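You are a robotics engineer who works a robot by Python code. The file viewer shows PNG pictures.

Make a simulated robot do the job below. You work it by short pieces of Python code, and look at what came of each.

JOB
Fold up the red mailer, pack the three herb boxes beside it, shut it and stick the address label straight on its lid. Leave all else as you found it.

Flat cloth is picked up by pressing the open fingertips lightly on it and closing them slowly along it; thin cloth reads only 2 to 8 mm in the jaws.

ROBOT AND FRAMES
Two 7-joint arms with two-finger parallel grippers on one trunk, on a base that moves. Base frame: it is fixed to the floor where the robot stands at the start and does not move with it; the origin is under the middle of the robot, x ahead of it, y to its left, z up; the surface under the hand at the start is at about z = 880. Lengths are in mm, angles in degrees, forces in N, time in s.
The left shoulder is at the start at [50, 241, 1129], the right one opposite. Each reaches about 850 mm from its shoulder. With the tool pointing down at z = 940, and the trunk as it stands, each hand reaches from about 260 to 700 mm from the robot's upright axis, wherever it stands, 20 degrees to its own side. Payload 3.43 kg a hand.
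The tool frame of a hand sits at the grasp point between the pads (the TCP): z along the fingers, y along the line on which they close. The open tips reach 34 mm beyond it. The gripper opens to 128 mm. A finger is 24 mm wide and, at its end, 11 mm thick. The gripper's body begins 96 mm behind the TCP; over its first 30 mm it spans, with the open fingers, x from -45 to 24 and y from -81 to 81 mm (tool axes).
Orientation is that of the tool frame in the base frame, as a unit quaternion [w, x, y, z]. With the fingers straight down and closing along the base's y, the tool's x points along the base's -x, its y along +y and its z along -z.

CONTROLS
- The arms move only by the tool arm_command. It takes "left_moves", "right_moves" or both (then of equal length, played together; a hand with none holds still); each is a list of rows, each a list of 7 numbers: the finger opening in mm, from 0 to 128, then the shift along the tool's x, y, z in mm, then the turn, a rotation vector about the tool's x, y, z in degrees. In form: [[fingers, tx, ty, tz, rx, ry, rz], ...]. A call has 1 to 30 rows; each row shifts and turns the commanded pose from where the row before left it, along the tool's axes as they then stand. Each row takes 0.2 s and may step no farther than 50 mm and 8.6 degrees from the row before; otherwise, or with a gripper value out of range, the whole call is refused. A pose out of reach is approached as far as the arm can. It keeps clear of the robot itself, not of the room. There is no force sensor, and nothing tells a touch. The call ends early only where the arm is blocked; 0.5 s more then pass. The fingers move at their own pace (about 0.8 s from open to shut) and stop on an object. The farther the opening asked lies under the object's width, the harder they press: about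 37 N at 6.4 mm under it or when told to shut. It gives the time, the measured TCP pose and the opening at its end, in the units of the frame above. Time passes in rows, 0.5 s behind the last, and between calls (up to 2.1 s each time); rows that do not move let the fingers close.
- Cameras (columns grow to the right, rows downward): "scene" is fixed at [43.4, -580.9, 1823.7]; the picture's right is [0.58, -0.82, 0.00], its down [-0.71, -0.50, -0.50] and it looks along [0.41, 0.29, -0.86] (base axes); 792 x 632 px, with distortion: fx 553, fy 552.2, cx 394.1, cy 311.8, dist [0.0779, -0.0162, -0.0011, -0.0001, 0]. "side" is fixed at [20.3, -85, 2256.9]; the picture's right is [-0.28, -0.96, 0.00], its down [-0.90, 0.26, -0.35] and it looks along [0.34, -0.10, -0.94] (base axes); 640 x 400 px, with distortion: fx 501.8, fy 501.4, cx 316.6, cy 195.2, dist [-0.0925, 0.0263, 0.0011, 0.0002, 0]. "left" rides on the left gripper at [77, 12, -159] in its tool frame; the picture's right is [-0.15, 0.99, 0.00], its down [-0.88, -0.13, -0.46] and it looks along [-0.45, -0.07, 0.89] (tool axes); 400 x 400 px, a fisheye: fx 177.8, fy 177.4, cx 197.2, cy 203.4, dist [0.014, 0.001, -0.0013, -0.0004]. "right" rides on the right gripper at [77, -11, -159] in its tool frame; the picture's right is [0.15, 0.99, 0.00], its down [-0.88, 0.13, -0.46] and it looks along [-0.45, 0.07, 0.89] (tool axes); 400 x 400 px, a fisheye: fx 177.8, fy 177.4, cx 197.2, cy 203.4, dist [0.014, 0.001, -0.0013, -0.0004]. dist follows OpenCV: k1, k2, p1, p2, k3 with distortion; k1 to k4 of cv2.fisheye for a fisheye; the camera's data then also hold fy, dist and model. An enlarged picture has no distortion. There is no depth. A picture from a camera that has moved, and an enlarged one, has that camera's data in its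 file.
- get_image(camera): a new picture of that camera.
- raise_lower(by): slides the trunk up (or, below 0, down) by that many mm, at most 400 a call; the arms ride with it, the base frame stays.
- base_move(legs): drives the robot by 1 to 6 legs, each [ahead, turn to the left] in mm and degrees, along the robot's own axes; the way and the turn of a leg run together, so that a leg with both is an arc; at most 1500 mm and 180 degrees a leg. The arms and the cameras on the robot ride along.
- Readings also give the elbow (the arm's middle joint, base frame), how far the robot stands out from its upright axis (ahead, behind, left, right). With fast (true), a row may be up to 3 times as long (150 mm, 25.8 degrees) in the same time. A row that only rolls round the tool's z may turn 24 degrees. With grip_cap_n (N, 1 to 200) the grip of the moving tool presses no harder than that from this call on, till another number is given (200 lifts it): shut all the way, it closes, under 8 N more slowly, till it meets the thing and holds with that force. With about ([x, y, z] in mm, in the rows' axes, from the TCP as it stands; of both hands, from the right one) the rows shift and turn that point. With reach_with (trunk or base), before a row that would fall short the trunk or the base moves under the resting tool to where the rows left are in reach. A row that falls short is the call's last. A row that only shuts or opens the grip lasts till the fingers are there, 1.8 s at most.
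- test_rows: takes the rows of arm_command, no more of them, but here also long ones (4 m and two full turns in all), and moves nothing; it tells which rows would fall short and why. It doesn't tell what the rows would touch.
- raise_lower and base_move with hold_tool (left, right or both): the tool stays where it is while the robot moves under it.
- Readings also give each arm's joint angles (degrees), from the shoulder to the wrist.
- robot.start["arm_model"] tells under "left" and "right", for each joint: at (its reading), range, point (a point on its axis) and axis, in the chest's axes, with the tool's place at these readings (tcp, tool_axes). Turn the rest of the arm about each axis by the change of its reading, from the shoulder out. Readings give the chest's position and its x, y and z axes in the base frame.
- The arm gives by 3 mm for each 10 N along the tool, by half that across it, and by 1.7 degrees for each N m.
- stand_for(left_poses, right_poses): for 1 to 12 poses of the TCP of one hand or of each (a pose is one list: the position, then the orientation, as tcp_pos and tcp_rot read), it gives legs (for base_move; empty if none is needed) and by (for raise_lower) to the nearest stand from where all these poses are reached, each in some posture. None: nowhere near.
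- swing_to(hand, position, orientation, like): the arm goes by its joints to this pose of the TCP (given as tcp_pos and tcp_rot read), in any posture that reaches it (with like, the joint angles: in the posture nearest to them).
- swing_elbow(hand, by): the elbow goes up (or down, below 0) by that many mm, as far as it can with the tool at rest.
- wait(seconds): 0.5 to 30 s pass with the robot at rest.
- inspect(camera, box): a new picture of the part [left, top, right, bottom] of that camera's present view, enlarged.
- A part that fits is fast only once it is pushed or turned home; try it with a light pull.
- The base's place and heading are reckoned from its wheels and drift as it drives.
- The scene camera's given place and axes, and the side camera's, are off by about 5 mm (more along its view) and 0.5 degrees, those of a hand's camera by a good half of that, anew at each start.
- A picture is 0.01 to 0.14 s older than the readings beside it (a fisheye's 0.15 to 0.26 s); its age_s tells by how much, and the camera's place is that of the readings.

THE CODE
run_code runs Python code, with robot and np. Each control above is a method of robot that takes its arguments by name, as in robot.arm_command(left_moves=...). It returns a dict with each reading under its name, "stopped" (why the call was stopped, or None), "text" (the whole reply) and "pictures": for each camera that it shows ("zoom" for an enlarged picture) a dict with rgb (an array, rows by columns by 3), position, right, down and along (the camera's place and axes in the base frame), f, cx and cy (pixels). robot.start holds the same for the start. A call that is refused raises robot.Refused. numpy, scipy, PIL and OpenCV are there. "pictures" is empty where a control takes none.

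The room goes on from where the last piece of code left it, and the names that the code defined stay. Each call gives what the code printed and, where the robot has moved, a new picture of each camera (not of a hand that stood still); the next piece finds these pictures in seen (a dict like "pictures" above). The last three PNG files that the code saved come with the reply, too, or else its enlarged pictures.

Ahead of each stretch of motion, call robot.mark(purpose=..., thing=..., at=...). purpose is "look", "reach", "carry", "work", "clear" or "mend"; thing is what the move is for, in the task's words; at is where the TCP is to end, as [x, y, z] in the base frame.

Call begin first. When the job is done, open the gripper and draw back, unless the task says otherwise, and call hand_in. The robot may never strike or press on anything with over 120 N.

Request:
begin()

```text
The code runs in /workdir/runs/start0.
time_s: 0.0
left_tcp_pos: [305.5, 17.0, 1124.4]
left_tcp_rot: [0.0, -0.001, 1.0, 0.0]
left_gripper_width: 128.2
left_joint angles: [115.8, 14.7, -72.0, 103.0, -58.9, 106.2, -83.1]
left_elbow: [324.0, 301.6, 1267.5]
right_tcp_pos: [308.6, -315.1, 1126.0]
right_tcp_rot: [0.0, 0.001, 1.0, 0.0]
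right_gripper_width: 127.8
right_joint angles: [-3.2, 122.6, 34.5, 116.4, -47.1, 98.4, -139.1]
right_elbow: [77.2, -497.6, 1307.0]
trunk travel left (down, up): [-300.0, 101.0]
robot x, y, heading: [0.0, 1.4, -0.1]
stands out: [385.0, 280.0, 360.0, 571.0]
chest position: [1.3, -0.7, 1128.9]
chest axes: [[1.0, 0.0, 0.0], [0.0, 1.0, 0.0], [0.0, 0.0, 1.0]]
at 0 s; pictures: scene, right, left, side
```

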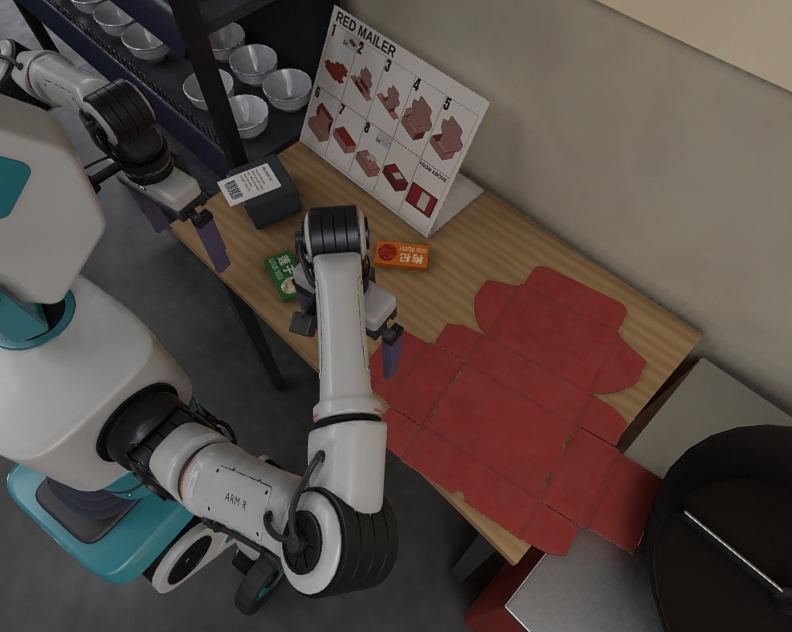

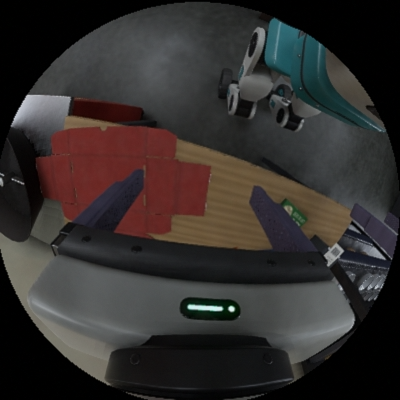

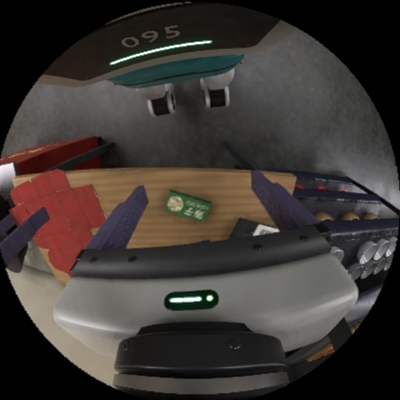

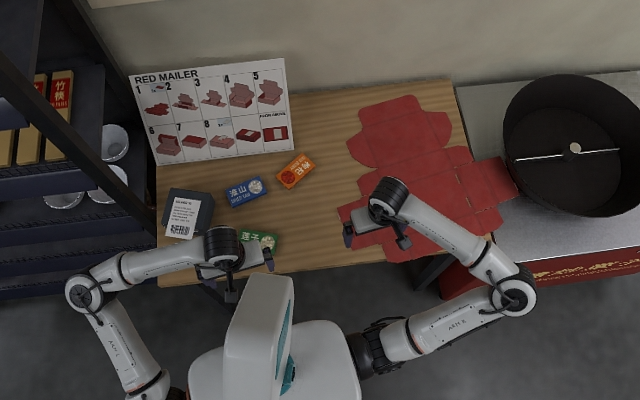

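```python
import pprint
print(robot.start.keys())
print(robot.start['text'])
pprint.pprint(robot.start['arm_model'])
for k,v in robot.start['pictures'].items():
    print(k,{a:b for a,b in v.items() if a!='rgb'})
r=robot.inspect(camera='side',box=[120,50,300,170])
r2=robot.inspect(camera='scene',box=[290,0,500,240])
```

```text
dict_keys(['stopped', 'text', 'time_s', 'left_tcp_pos', 'left_tcp_rot', 'left_gripper_width', 'left_joint angles', 'left_elbow', 'right_tcp_pos', 'right_tcp_rot', 'right_gripper_width', 'right_joint angles', 'right_elbow', 'trunk travel left (down, up)', 'robot x, y, heading', 'stands out', 'chest position', 'chest axes', 'pictures', 'arm_model'])
time_s: 0.0
left_tcp_pos: [305.5, 17.0, 1124.4]
left_tcp_rot: [0.0, -0.001, 1.0, 0.0]
left_gripper_width: 128.2
left_joint angles: [115.8, 14.7, -72.0, 103.0, -58.9, 106.2, -83.1]
left_elbow: [324.0, 301.6, 1267.5]
right_tcp_pos: [308.6, -315.1, 1126.0]
right_tcp_rot: [0.0, 0.001, 1.0, 0.0]
right_gripper_width: 127.8
right_joint angles: [-3.2, 122.6, 34.5, 116.4, -47.1, 98.4, -139.1]
right_elbow: [77.2, -497.6, 1307.0]
trunk travel left (down, up): [-300.0, 101.0]
robot x, y, heading: [0.0, 1.4, -0.1]
stands out: [385.0, 280.0, 360.0, 571.0]
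chest position: [1.3, -0.7, 1128.9]
chest axes: [[1.0, 0.0, 0.0], [0.0, 1.0, 0.0], [0.0, 0.0, 1.0]]
{'left': {'at': [115.77, 14.75, -71.96, 102.98, -58.92, 106.21, -83.09],
          'axis': [[0.0, -1.0, 0.0],
                   [-0.4347, 0.0, 0.9006],
                   [-0.8709, -0.2546, -0.4204],
                   [0.4844, -0.2995, -0.822],
                   [0.1144, 0.9532, -0.2799],
                   [0.9929, -0.1191, 0.0004],
                   [-0.0003, 0.0008, 1.0]],
          'point': [[50.0, 176.8, 0.0],
                    [50.0, 241.2, 0.0],
                    [131.0, 264.8, 39.1],
                    [321.6, 301.7, 138.0],
                    [328.0, 211.0, 174.8],
                    [304.7, 16.5, 231.9],
                    [304.7, 16.5, 176.9]],
          'range': [[-66.0, 170.0],
                    [-23.0, 147.0],
                    [-147.0, 147.0],
                    [2.0, 144.0],
                    [-164.0, 164.0],
                    [-115.0, 115.0],
                    [-172.0, 172.0]],
          'slides': [False, False, False, False, False, False, False],
          'tcp': [304.7, 16.4, -4.1],
          'tool_axes': [[-1.0, -0.0012, -0.0003],
                        [-0.0012, 1.0, -0.0008],
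                        [0.0003, -0.0008, -1.0]]},
 'right': {'at': [-3.16, 122.6, 34.5, 116.35, -47.11, 98.45, -139.06],
           'axis': [[0.0, -1.0, 0.0],
                    [-0.9985, 0.0, 0.0551],
                    [0.0297, -0.8425, 0.5379],
                    [-0.5273, 0.444, 0.7244],
                    [0.7477, 0.6474, 0.1475],
                    [-0.6545, 0.7561, -0.0004],
                    [0.0007, 0.0001, -1.0]],
           'point': [[50.0, -176.7, 0.0],
                     [50.0, -241.1, 0.0],
                     [52.8, -319.5, 50.0],
                     [76.2, -496.2, 175.4],
                     [156.0, -446.4, 203.0],
                     [308.6, -314.4, 233.1],
                     [308.6, -314.4, 178.1]],
           'range': [[-66.0, 170.0],
                     [-23.0, 147.0],
                     [-147.0, 147.0],
                     [2.0, 144.0],
                     [-164.0, 164.0],
                     [-115.0, 115.0],
                     [-172.0, 172.0]],
           'slides': [False, False, False, False, False, False, False],
           'tcp': [308.7, -314.4, -2.9],
           'tool_axes': [[-1.0, 0.0011, -0.0007],
                         [0.0011, 1.0, 0.0001],
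                         [0.0007, 0.0001, -1.0]]}}
scene {'position': array([  43.4, -580.9, 1823.7]), 'right': array([ 0.5781, -0.816 ,  0.    ]), 'down': array([-0.7055, -0.4999, -0.5023]), 'along': array([ 0.4099,  0.2904, -0.8647]), 'f': 553.0, 'cx': 394.1, 'cy': 311.8, 'fy': 552.2, 'dist': array([ 0.0779, -0.0162, -0.0011, -0.0001,  0.    ]), 'model': 'radial', 'age_s': 0.045}
right {'position': array([ 231.6, -325.5, 1283.6]), 'right': array([-0.1462,  0.9893, -0.0021]), 'down': array([0.8803, 0.1311, 0.456 ]), 'along': array([ 0.4515,  0.0647, -0.8899]), 'f': 177.8, 'cx': 197.2, 'cy': 203.4, 'fy': 177.4, 'dist': array([ 0.014 ,  0.001 , -0.0013, -0.0004]), 'model': 'fisheye', 'age_s': 0.222}
left {'position': array([ 227.2,   27.7, 1284.4]), 'right': array([ 1.445e-01,  9.895e-01, -6.000e-04]), 'down': array([ 0.8803, -0.1282,  0.4568]), 'along': array([ 0.452 , -0.0665, -0.8896]), 'f': 177.8, 'cx': 197.2, 'cy': 203.4, 'fy': 177.4, 'dist': array([ 0.014 ,  0.001 , -0.0013, -0.0004]), 'model': 'fisheye', 'age_s': 0.205}
side {'position': array([  20.3,  -85. , 2256.9]), 'right': array([-0.2824, -0.9593,  0.    ]), 'down': array([-0.8975,  0.2642, -0.3531]), 'along': array([ 0.3387, -0.0997, -0.9356]), 'f': 501.8, 'cx': 316.6, 'cy': 195.2, 'fy': 501.4, 'dist': array([-0.0925,  0.0263,  0.0011,  0.0002,  0.    ]), 'model': 'radial', 'age_s': 0.051}
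at 0 s; pictures: 002_zoom.png, 003_zoom.png
```

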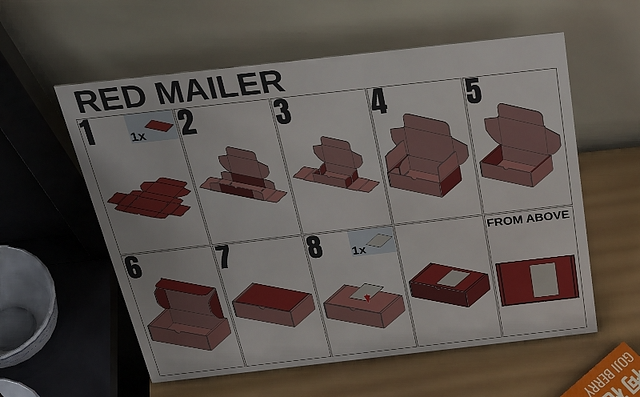

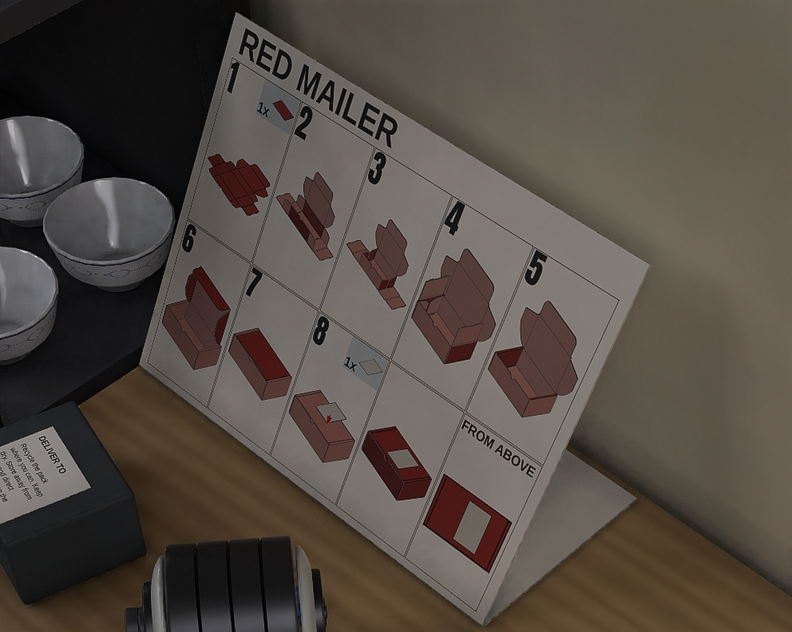

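```python
from PIL import Image
import cv2
def zoom(cam,box,name=None,gain=1.0,scale=1):
    r=robot.inspect(camera=cam,box=box)
    p=r['pictures']['zoom']
    if name:
        im=np.clip(p['rgb'].astype(float)*gain,0,255).astype(np.uint8)
        if scale!=1: im=cv2.resize(im,None,fx=scale,fy=scale,interpolation=cv2.INTER_CUBIC)
        Image.fromarray(im).save(name)
    return p
a=zoom('side',[135,75,225,125],'a.png',1.8,2)
b=zoom('side',[200,70,295,120],'b.png',1.8,2)
c=zoom('side',[145,115,295,165],'c.png',1.8,2)
print(a['rgb'].shape, {k:v for k,v in a.items() if k!='rgb'})
```

```text
(397, 640, 3) {'position': array([  20.3,  -85. , 2256.9]), 'right': array([-0.2824, -0.9593,  0.    ]), 'down': array([-0.8975,  0.2642, -0.3531]), 'along': array([ 0.3387, -0.0997, -0.9356]), 'f': 3460.4, 'cx': 1275.1, 'cy': 864.6, 'age_s': 0.051}
at 0 s; pictures: a.png, b.png, c.png
```

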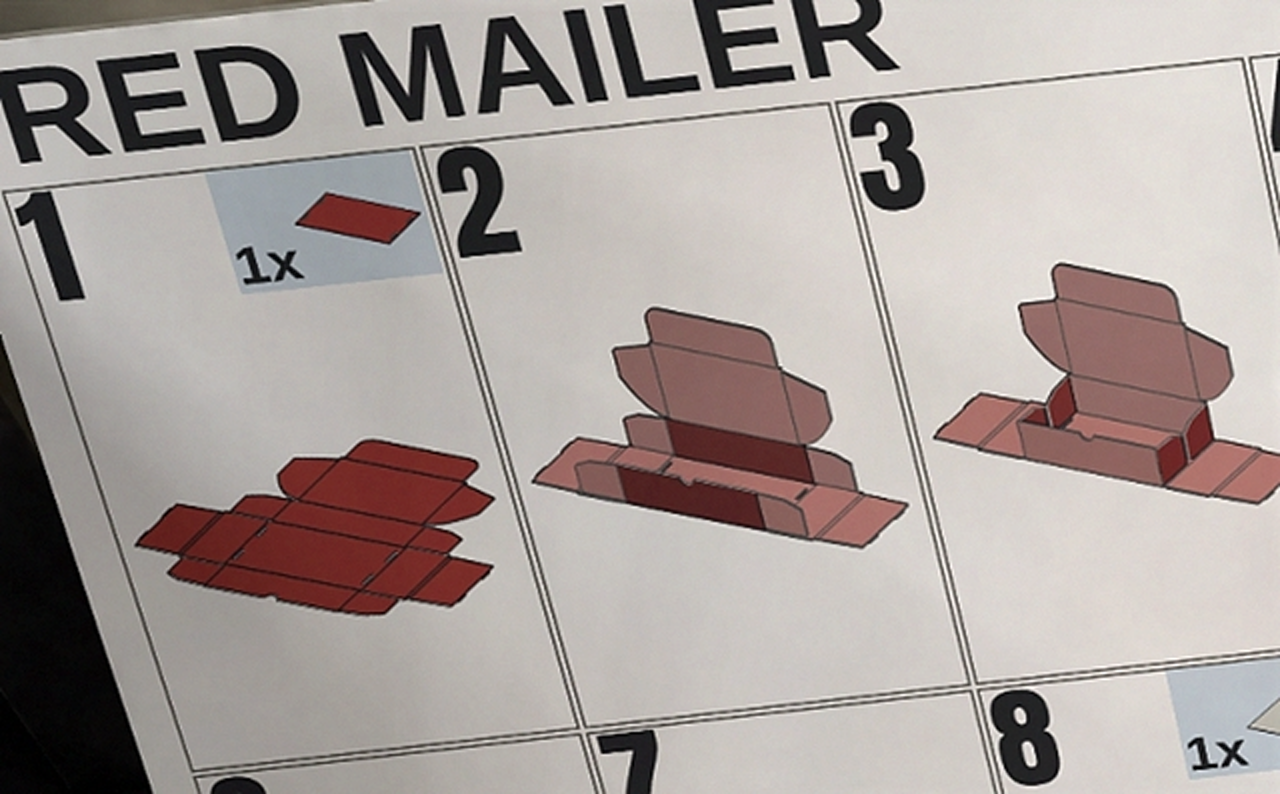

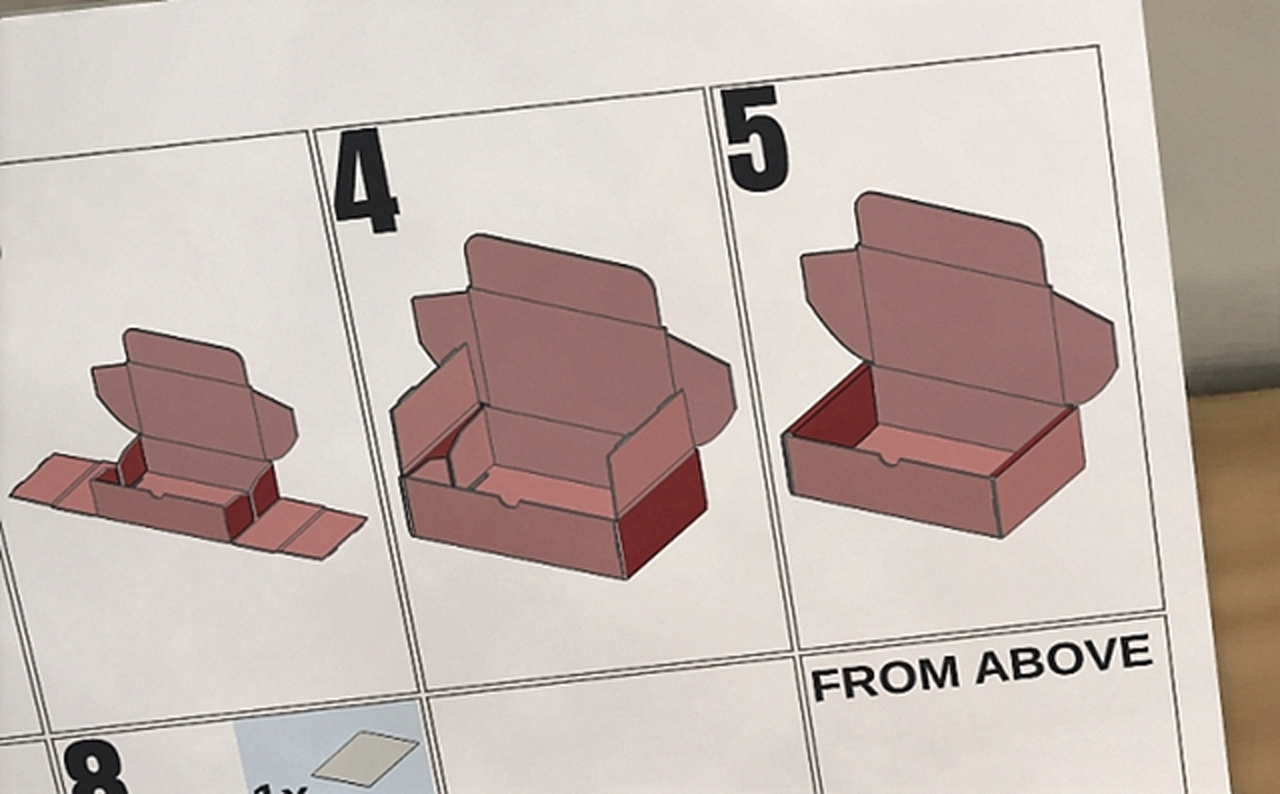

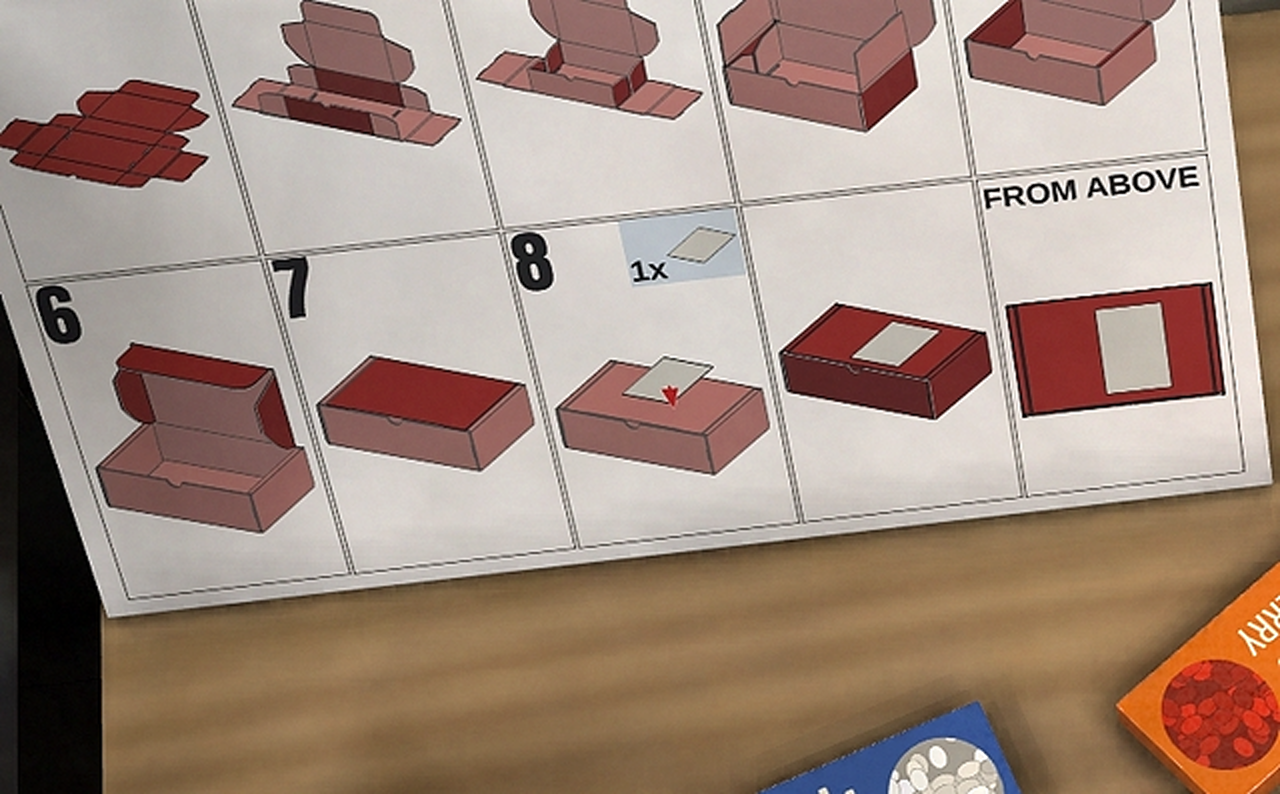

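```python
a=zoom('scene',[360,250,680,570],'a.png',1.8,1.6)
b=zoom('side',[325,80,535,275],'b.png',1.8,2)
c=zoom('side',[150,140,330,280],'c.png',1.5,2)
print(a['rgb'].shape, {k:v for k,v in a.items() if k!='rgb'})
```

```text
(632, 792, 3) {'position': array([  43.4, -580.9, 1823.7]), 'right': array([ 0.5781, -0.816 ,  0.    ]), 'down': array([-0.7055, -0.4999, -0.5023]), 'along': array([ 0.4099,  0.2904, -0.8647]), 'f': 1104.3, 'cx': 150.0, 'cy': 123.3, 'age_s': 0.045}
at 0 s; pictures: a.png, b.png, c.png
```

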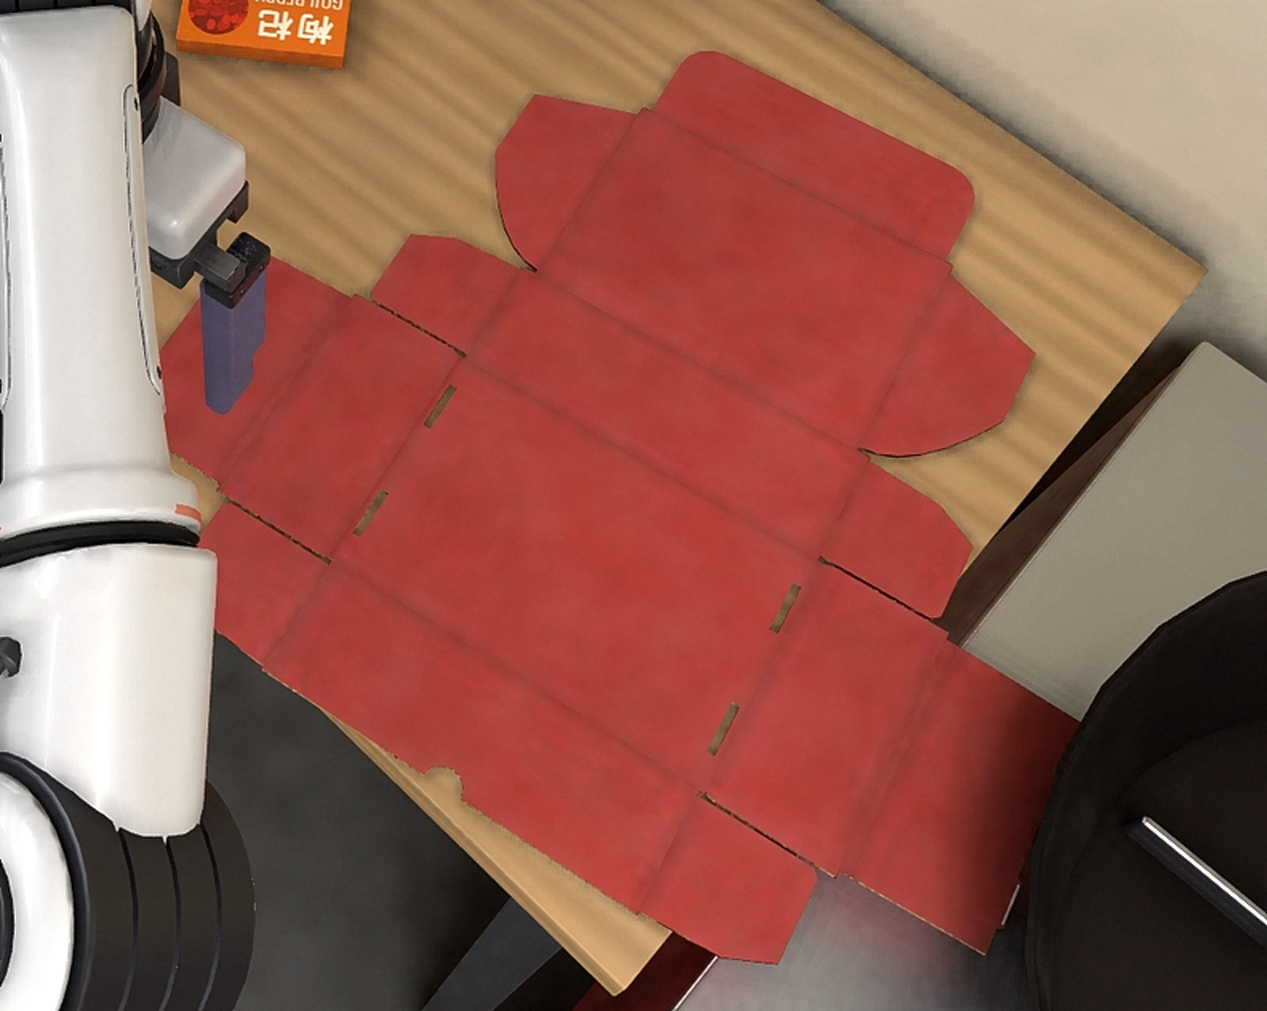

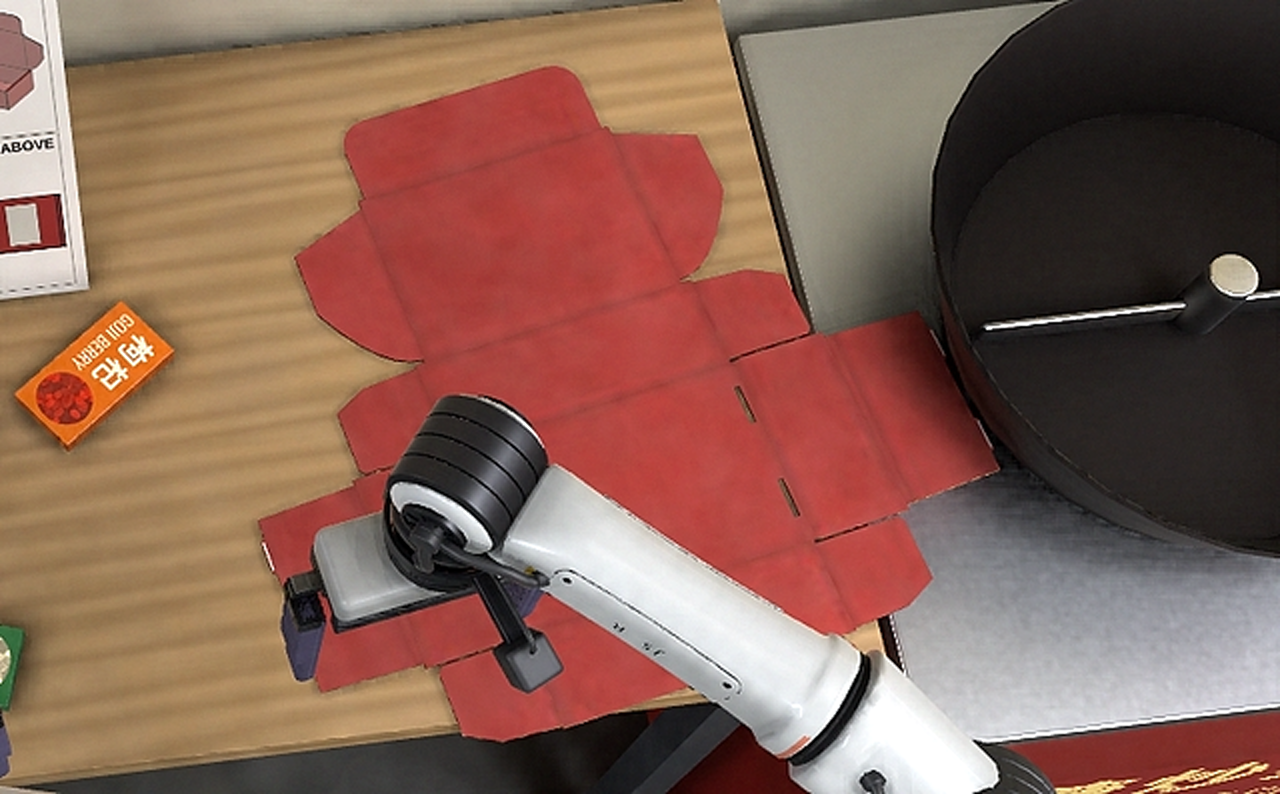

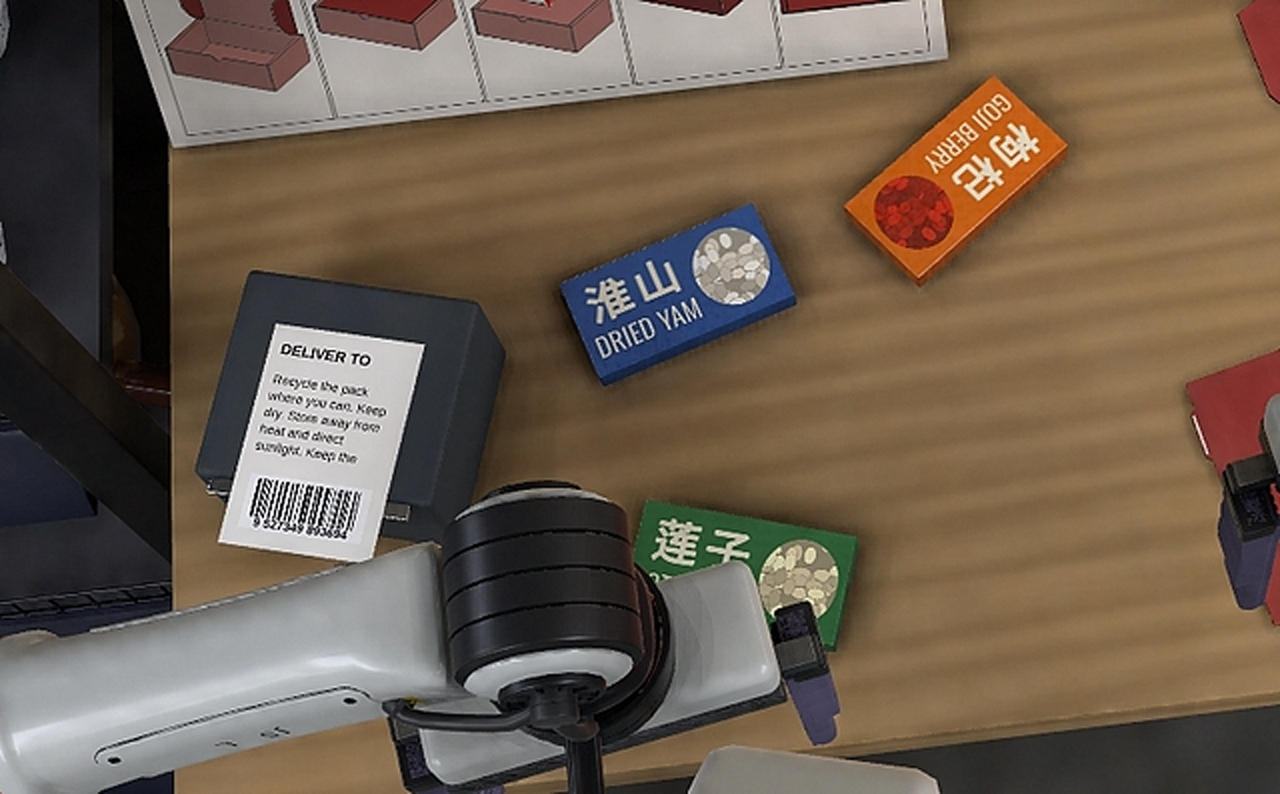

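```python
from scipy.spatial.transform import Rotation as Rot
def camR(p): return np.array([p['right'],p['down'],p['along']],float)
def proj(p,X):
    X=np.asarray(X,float); sh=X.shape[:-1]
    Y=(X.reshape(-1,3)-np.array(p['position']))@camR(p).T
    x=Y[:,0]/Y[:,2]; y=Y[:,1]/Y[:,2]
    fx=p['f']; fy=p.get('fy',fx); m=p.get('model')
    if m=='fisheye':
        rr=np.hypot(Y[:,0],Y[:,1]); th=np.arctan2(rr,Y[:,2]); k=p['dist']
        td=th*(1+k[0]*th**2+k[1]*th**4+k[2]*th**6+k[3]*th**8)
        x=td*Y[:,0]/np.maximum(rr,1e-9); y=td*Y[:,1]/np.maximum(rr,1e-9)
    elif m=='radial':
        k1,k2,p1,p2,k3=p['dist']; r2=x*x+y*y; c=1+k1*r2+k2*r2**2+k3*r2**3
        x,y=x*c+2*p1*x*y+p2*(r2+2*x*x), y*c+p1*(r2+2*y*y)+2*p2*x*y
    return np.stack([fx*x+p['cx'],fy*y+p['cy']],-1).reshape(sh+(2,))
def ray(p,uv):
    uv=np.asarray(uv,float); fx=p['f']; fy=p.get('fy',fx); m=p.get('model')
    x=(uv[0]-p['cx'])/fx; y=(uv[1]-p['cy'])/fy
    if m=='fisheye':
        td=np.hypot(x,y); k=p['dist']; th=td
        for _ in range(20): th=td/(1+k[0]*th**2+k[1]*th**4+k[2]*th**6+k[3]*th**8)
        d=np.array([np.sin(th)*x/max(td,1e-9),np.sin(th)*y/max(td,1e-9),np.cos(th)])
    elif m=='radial':
        K=np.array([[fx,0,p['cx']],[0,fy,p['cy']],[0,0,1]])
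        q=cv2.undistortPoints(uv.reshape(1,1,2),K,np.array(p['dist'],float)).ravel(); d=np.array([q[0],q[1],1])
    else: d=np.array([x,y,1])
    d=d@camR(p); return np.array(p['position'],float), d/np.linalg.norm(d)
def onz(p,uv,z):
    o,d=ray(p,uv); return o+d*(z-o[2])/d[2]
def tri(*obs):
    A=np.zeros((3,3)); b=np.zeros(3); rs=[]
    for p,uv in obs:
        o,d=ray(p,uv); M=np.eye(3)-np.outer(d,d); A+=M; b+=M@o; rs.append((o,M))
    X=np.linalg.solve(A,b); return X,[round(float(np.linalg.norm(M@(X-o))),1) for o,M in rs]
def ortho(p,x0,x1,y0,y1,z,s=2.0,gain=1.6,grid=50):
    H=int((x1-x0)*s); W=int((y1-y0)*s)
    xs=x1-np.arange(H)/s; ys=y1-np.arange(W)/s
    X=np.stack(list(np.meshgrid(xs,ys,indexing='ij'))+[np.full((H,W),z)],-1)
    uv=proj(p,X).astype(np.float32)
    im=cv2.remap(p['rgb'],uv[...,0],uv[...,1],cv2.INTER_CUBIC)
    im=np.clip(im*gain,0,255).astype(np.uint8).copy()
    if grid:
        for x in range(int(np.ceil(x0/grid))*grid,int(x1),grid):
            for y in range(int(np.ceil(y0/grid))*grid,int(y1),grid):
                cv2.drawMarker(im,(int(round((y1-y)*s)),int(round((x1-x)*s))),(0,255,255),cv2.MARKER_CROSS,7,1)
            cv2.putText(im,str(x),(0,int((x1-x)*s)),0,0.45,(255,255,0),1)
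        for y in range(int(np.ceil(y0/grid))*grid,int(y1),grid):
            cv2.putText(im,str(y),(int((y1-y)*s)-15,12),0,0.45,(255,255,0),1)
    return im
def save(im,n): Image.fromarray(im).save(n)
A0=a;B0=b;C0=c
# matched points: scene zoom (display/1.6), side zoom (display/2)
pairs={'slotRb_far':((796,585),(738,387)),'slotRf_near':((713,753),(798,516)),'tblcorner':((1207,269),(718,-3)),
'lidflapL':((534,95),(295,259)),'lidflapR':((1035,353),(696,135)),'innerRfront':((986,953),(999,469)),'earRf':((779,963),(932,576)),
'earLb':((412,234),(338,413)),'lidL_front':((643,108),(360,200)),'lidR_front':((950,263),(607,128))}
for k,(u,v) in pairs.items():
    print(k,tri((A0,np.array(u)/1.6),(B0,np.array(v)/2)))
save(ortho(A0,200,800,-850,-200,882,2),'a.png')
save(ortho(B0,200,800,-850,-200,882,2),'b.png')
save(ortho(robot.start['pictures']['side'],100,900,-1000,400,880,1),'c.png')
```

```text
slotRb_far (array([ 466.65354184, -654.33687387,  876.19103278]), [1.4, 1.4])
slotRf_near (array([ 360.42056667, -659.72194133,  871.72754633]), [2.0, 2.0])
tblcorner (array([ 792.61053368, -770.18375097,  872.19534844]), [0.7, 0.7])
lidflapL (array([ 667.72290534, -370.05494404,  866.35349051]), [2.1, 2.1])
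lidflapR (array([ 679.82256249, -707.00003028,  869.85818711]), [1.3, 1.3])
innerRfront (array([ 351.95484201, -816.27265391,  872.92741896]), [1.6, 1.6])
earRf (array([ 289.05136492, -734.69224766,  871.87792121]), [1.0, 1.0])
earLb (array([ 534.70510079, -361.49486643,  867.95871074]), [1.7, 1.7])
lidL_front (array([ 699.85415933, -433.29210614,  868.51885259]), [0.6, 0.6])
lidR_front (array([ 704.38706898, -640.48114507,  873.15477879]), [1.6, 1.6])
at 0 s; pictures: a.png, b.png, c.png
```

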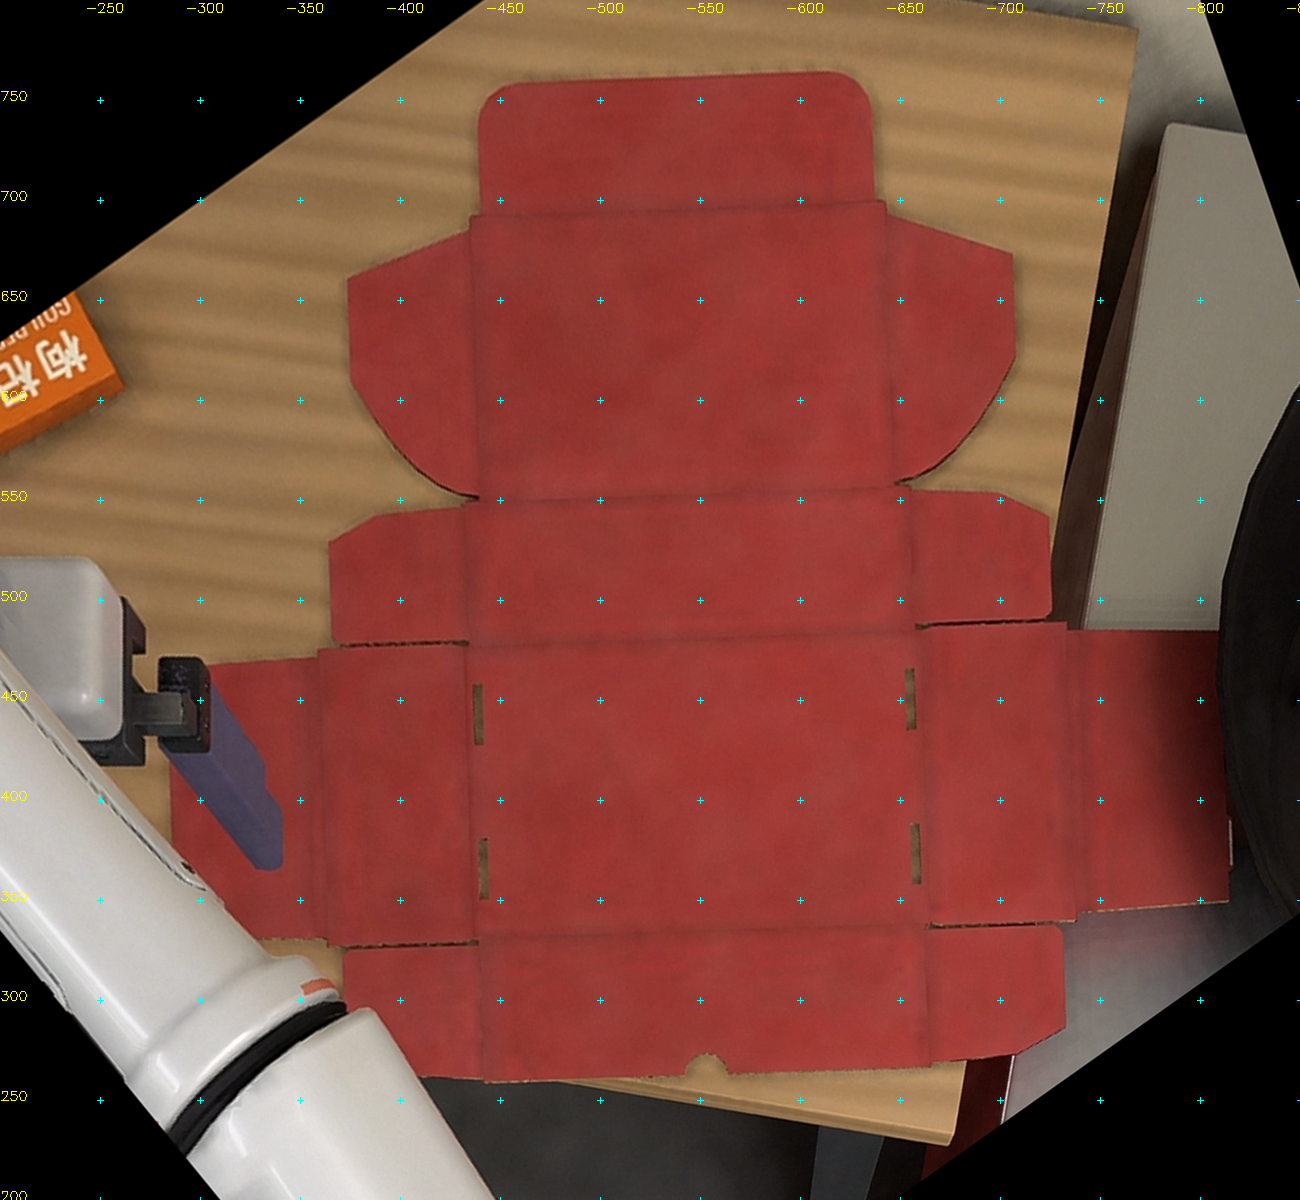

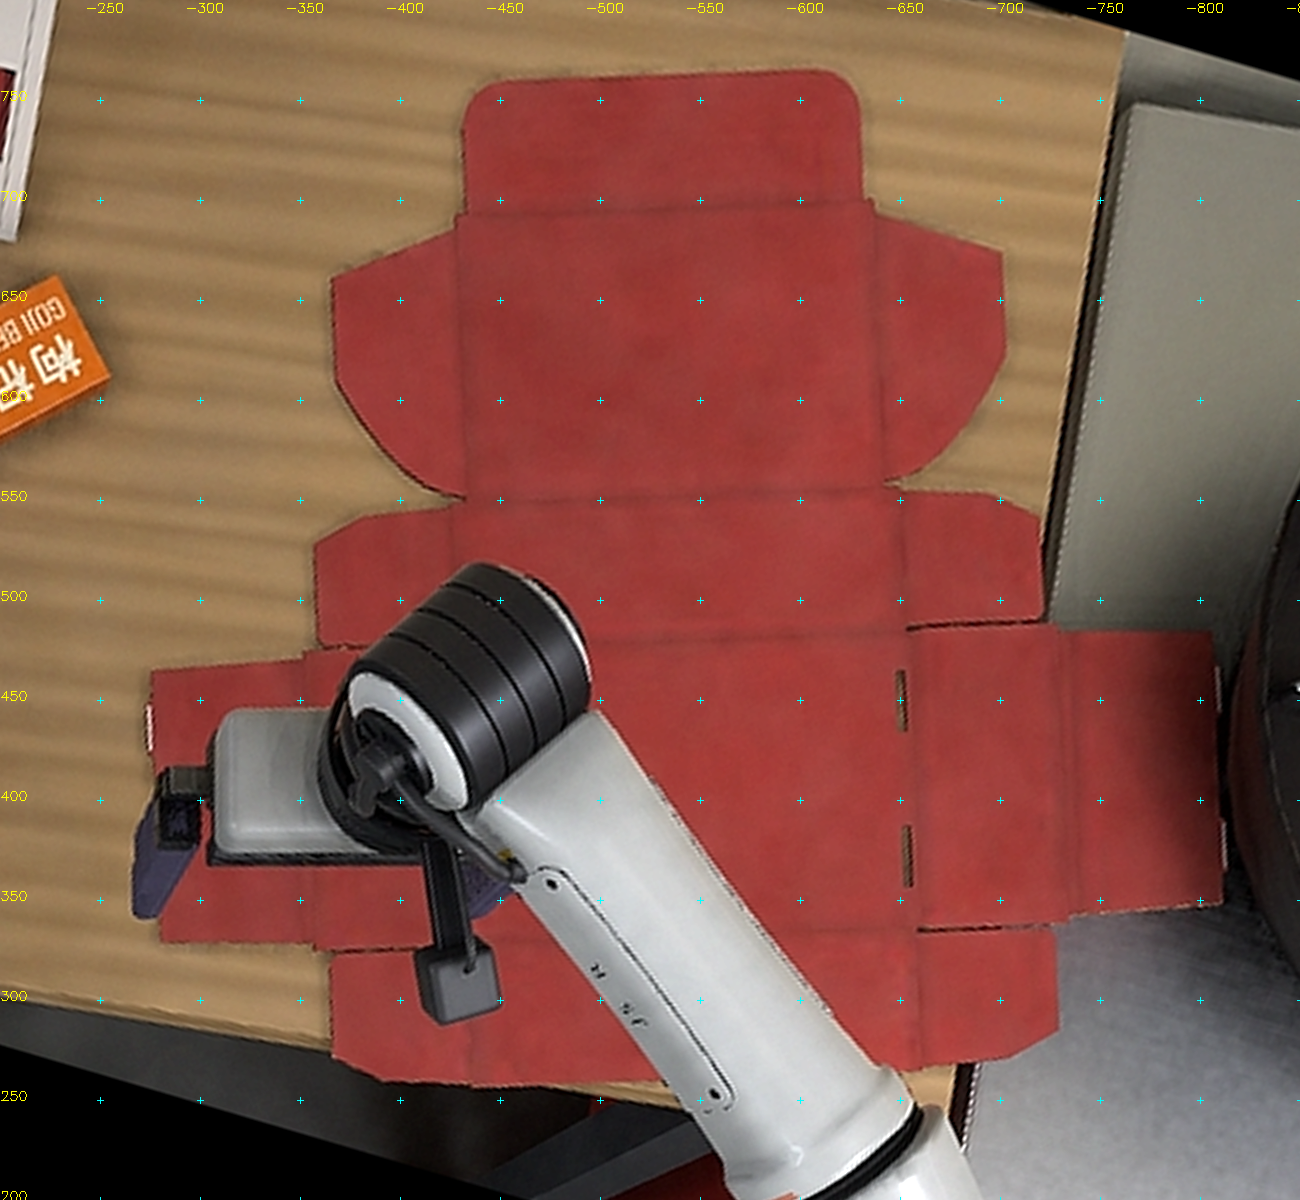

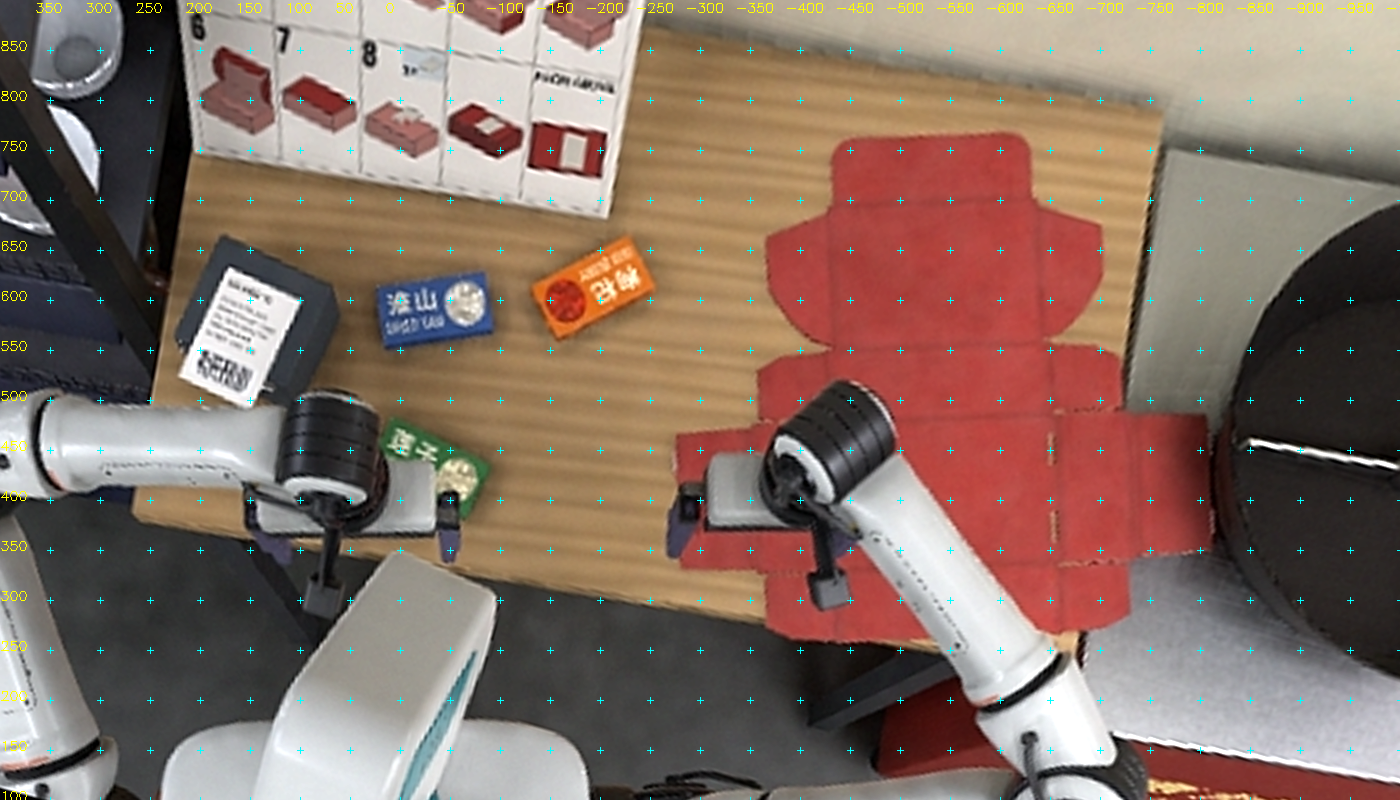

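```python
R0=zoom('right',[20,90,240,260],'a.png',1.8,3)
L0=zoom('left',[0,130,330,300],'b.png',1.8,3)
S1=zoom('scene',[110,160,250,280],'c.png',1.8,1.3)
for p in (R0,L0): print(p['rgb'].shape,{k:v for k,v in p.items() if k!='rgb'})
```

```text
(400, 400, 3) {'position': array([ 231.6, -325.5, 1283.6]), 'right': array([-0.1462,  0.9893, -0.0021]), 'down': array([0.8803, 0.1311, 0.456 ]), 'along': array([ 0.4515,  0.0647, -0.8899]), 'f': 150.7, 'cx': 322.9, 'cy': 322.9, 'age_s': 0.222}
(400, 400, 3) {'position': array([ 227.2,   27.7, 1284.4]), 'right': array([ 1.445e-01,  9.895e-01, -6.000e-04]), 'down': array([ 0.8803, -0.1282,  0.4568]), 'along': array([ 0.452 , -0.0665, -0.8896]), 'f': 93.2, 'cx': 199.8, 'cy': 199.8, 'age_s': 0.205}
at 0 s; pictures: a.png, b.png, c.png
```

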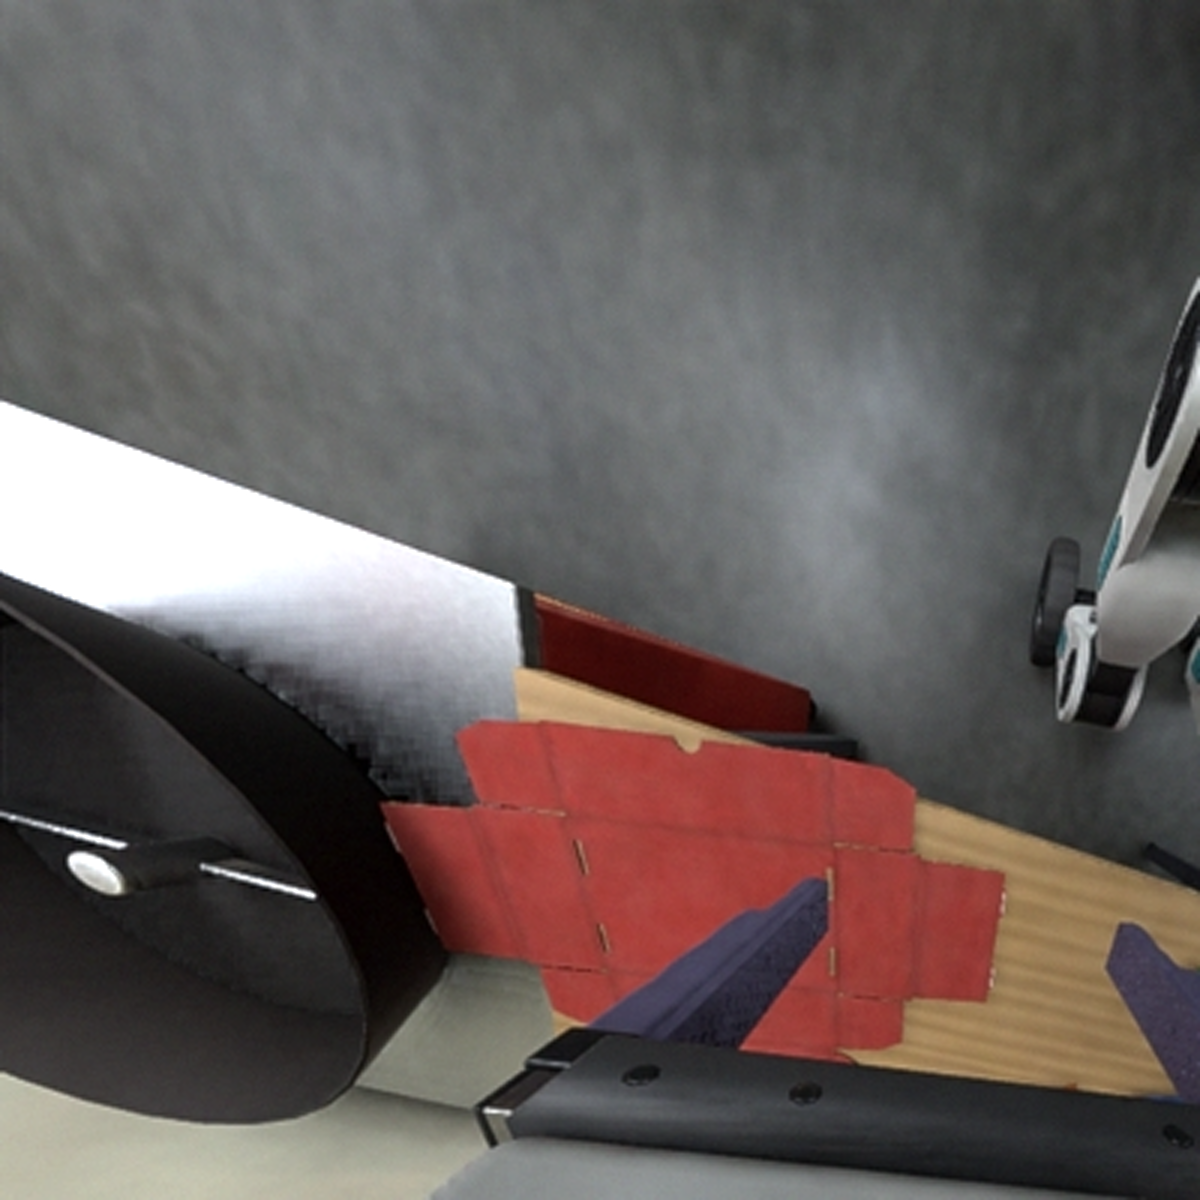

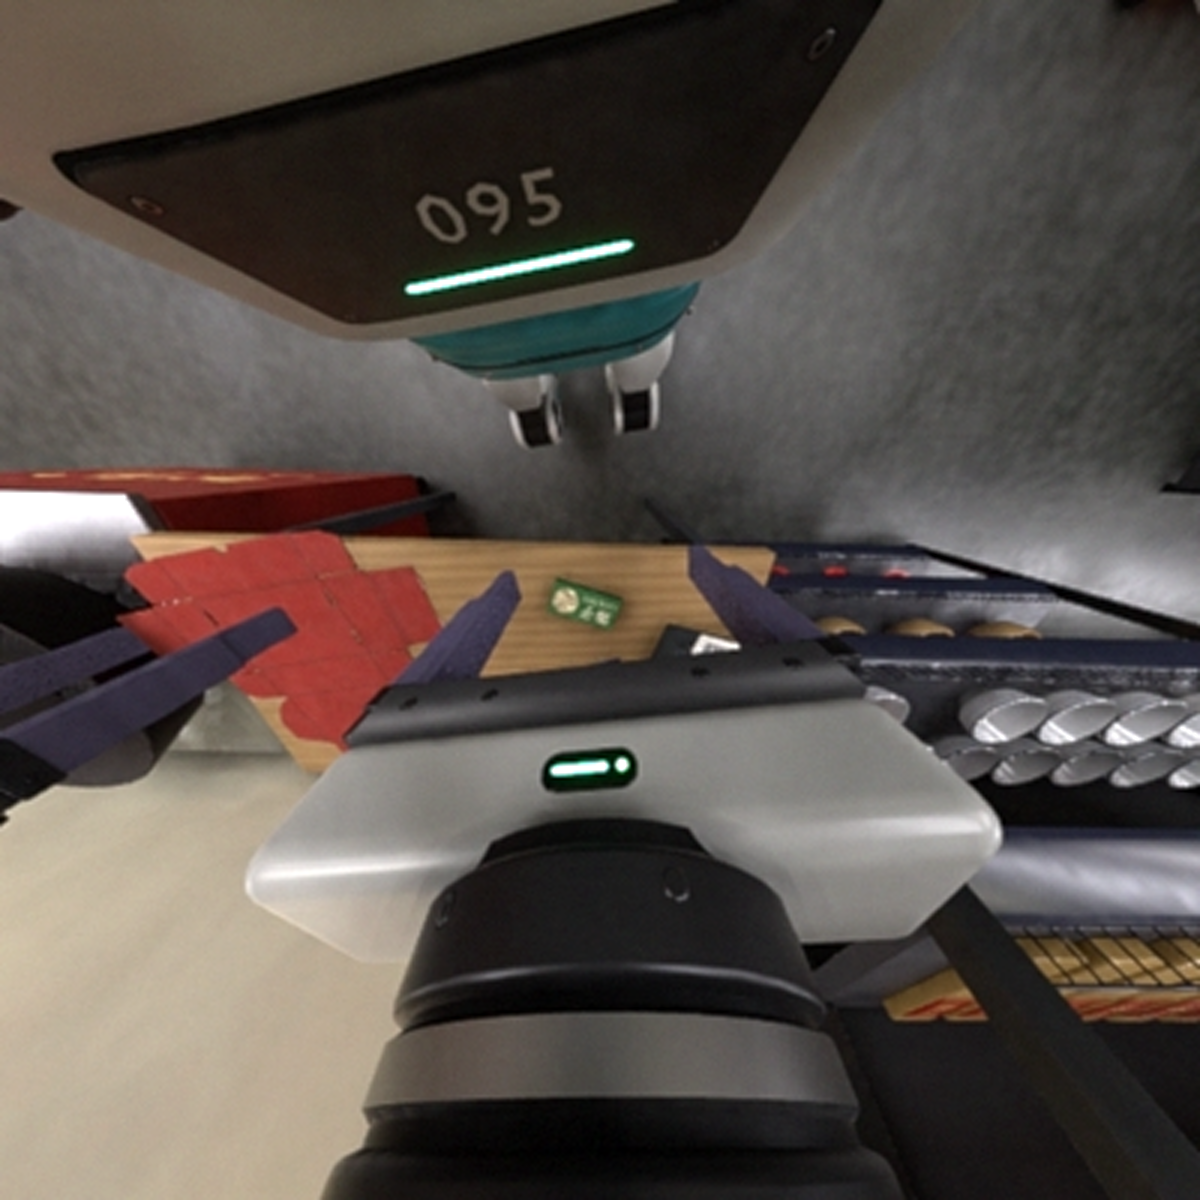

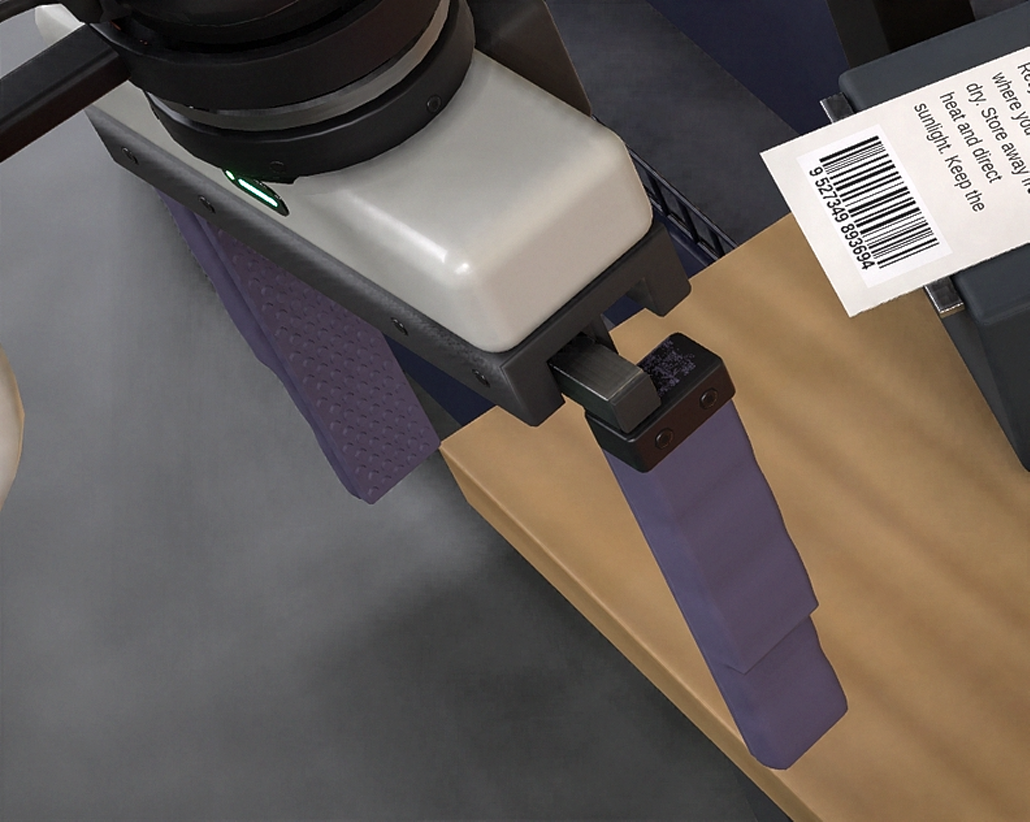

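```python
S2=zoom('scene',[400,330,792,632],'a.png',2.2,1.5)
S3=zoom('side',[380,60,640,330],'b.png',2.2,2.2)
S4=zoom('scene',[0,280,420,632],'c.png',2.2,1.5)
```

```text
at 0 s; pictures: a.png, b.png, c.png
```

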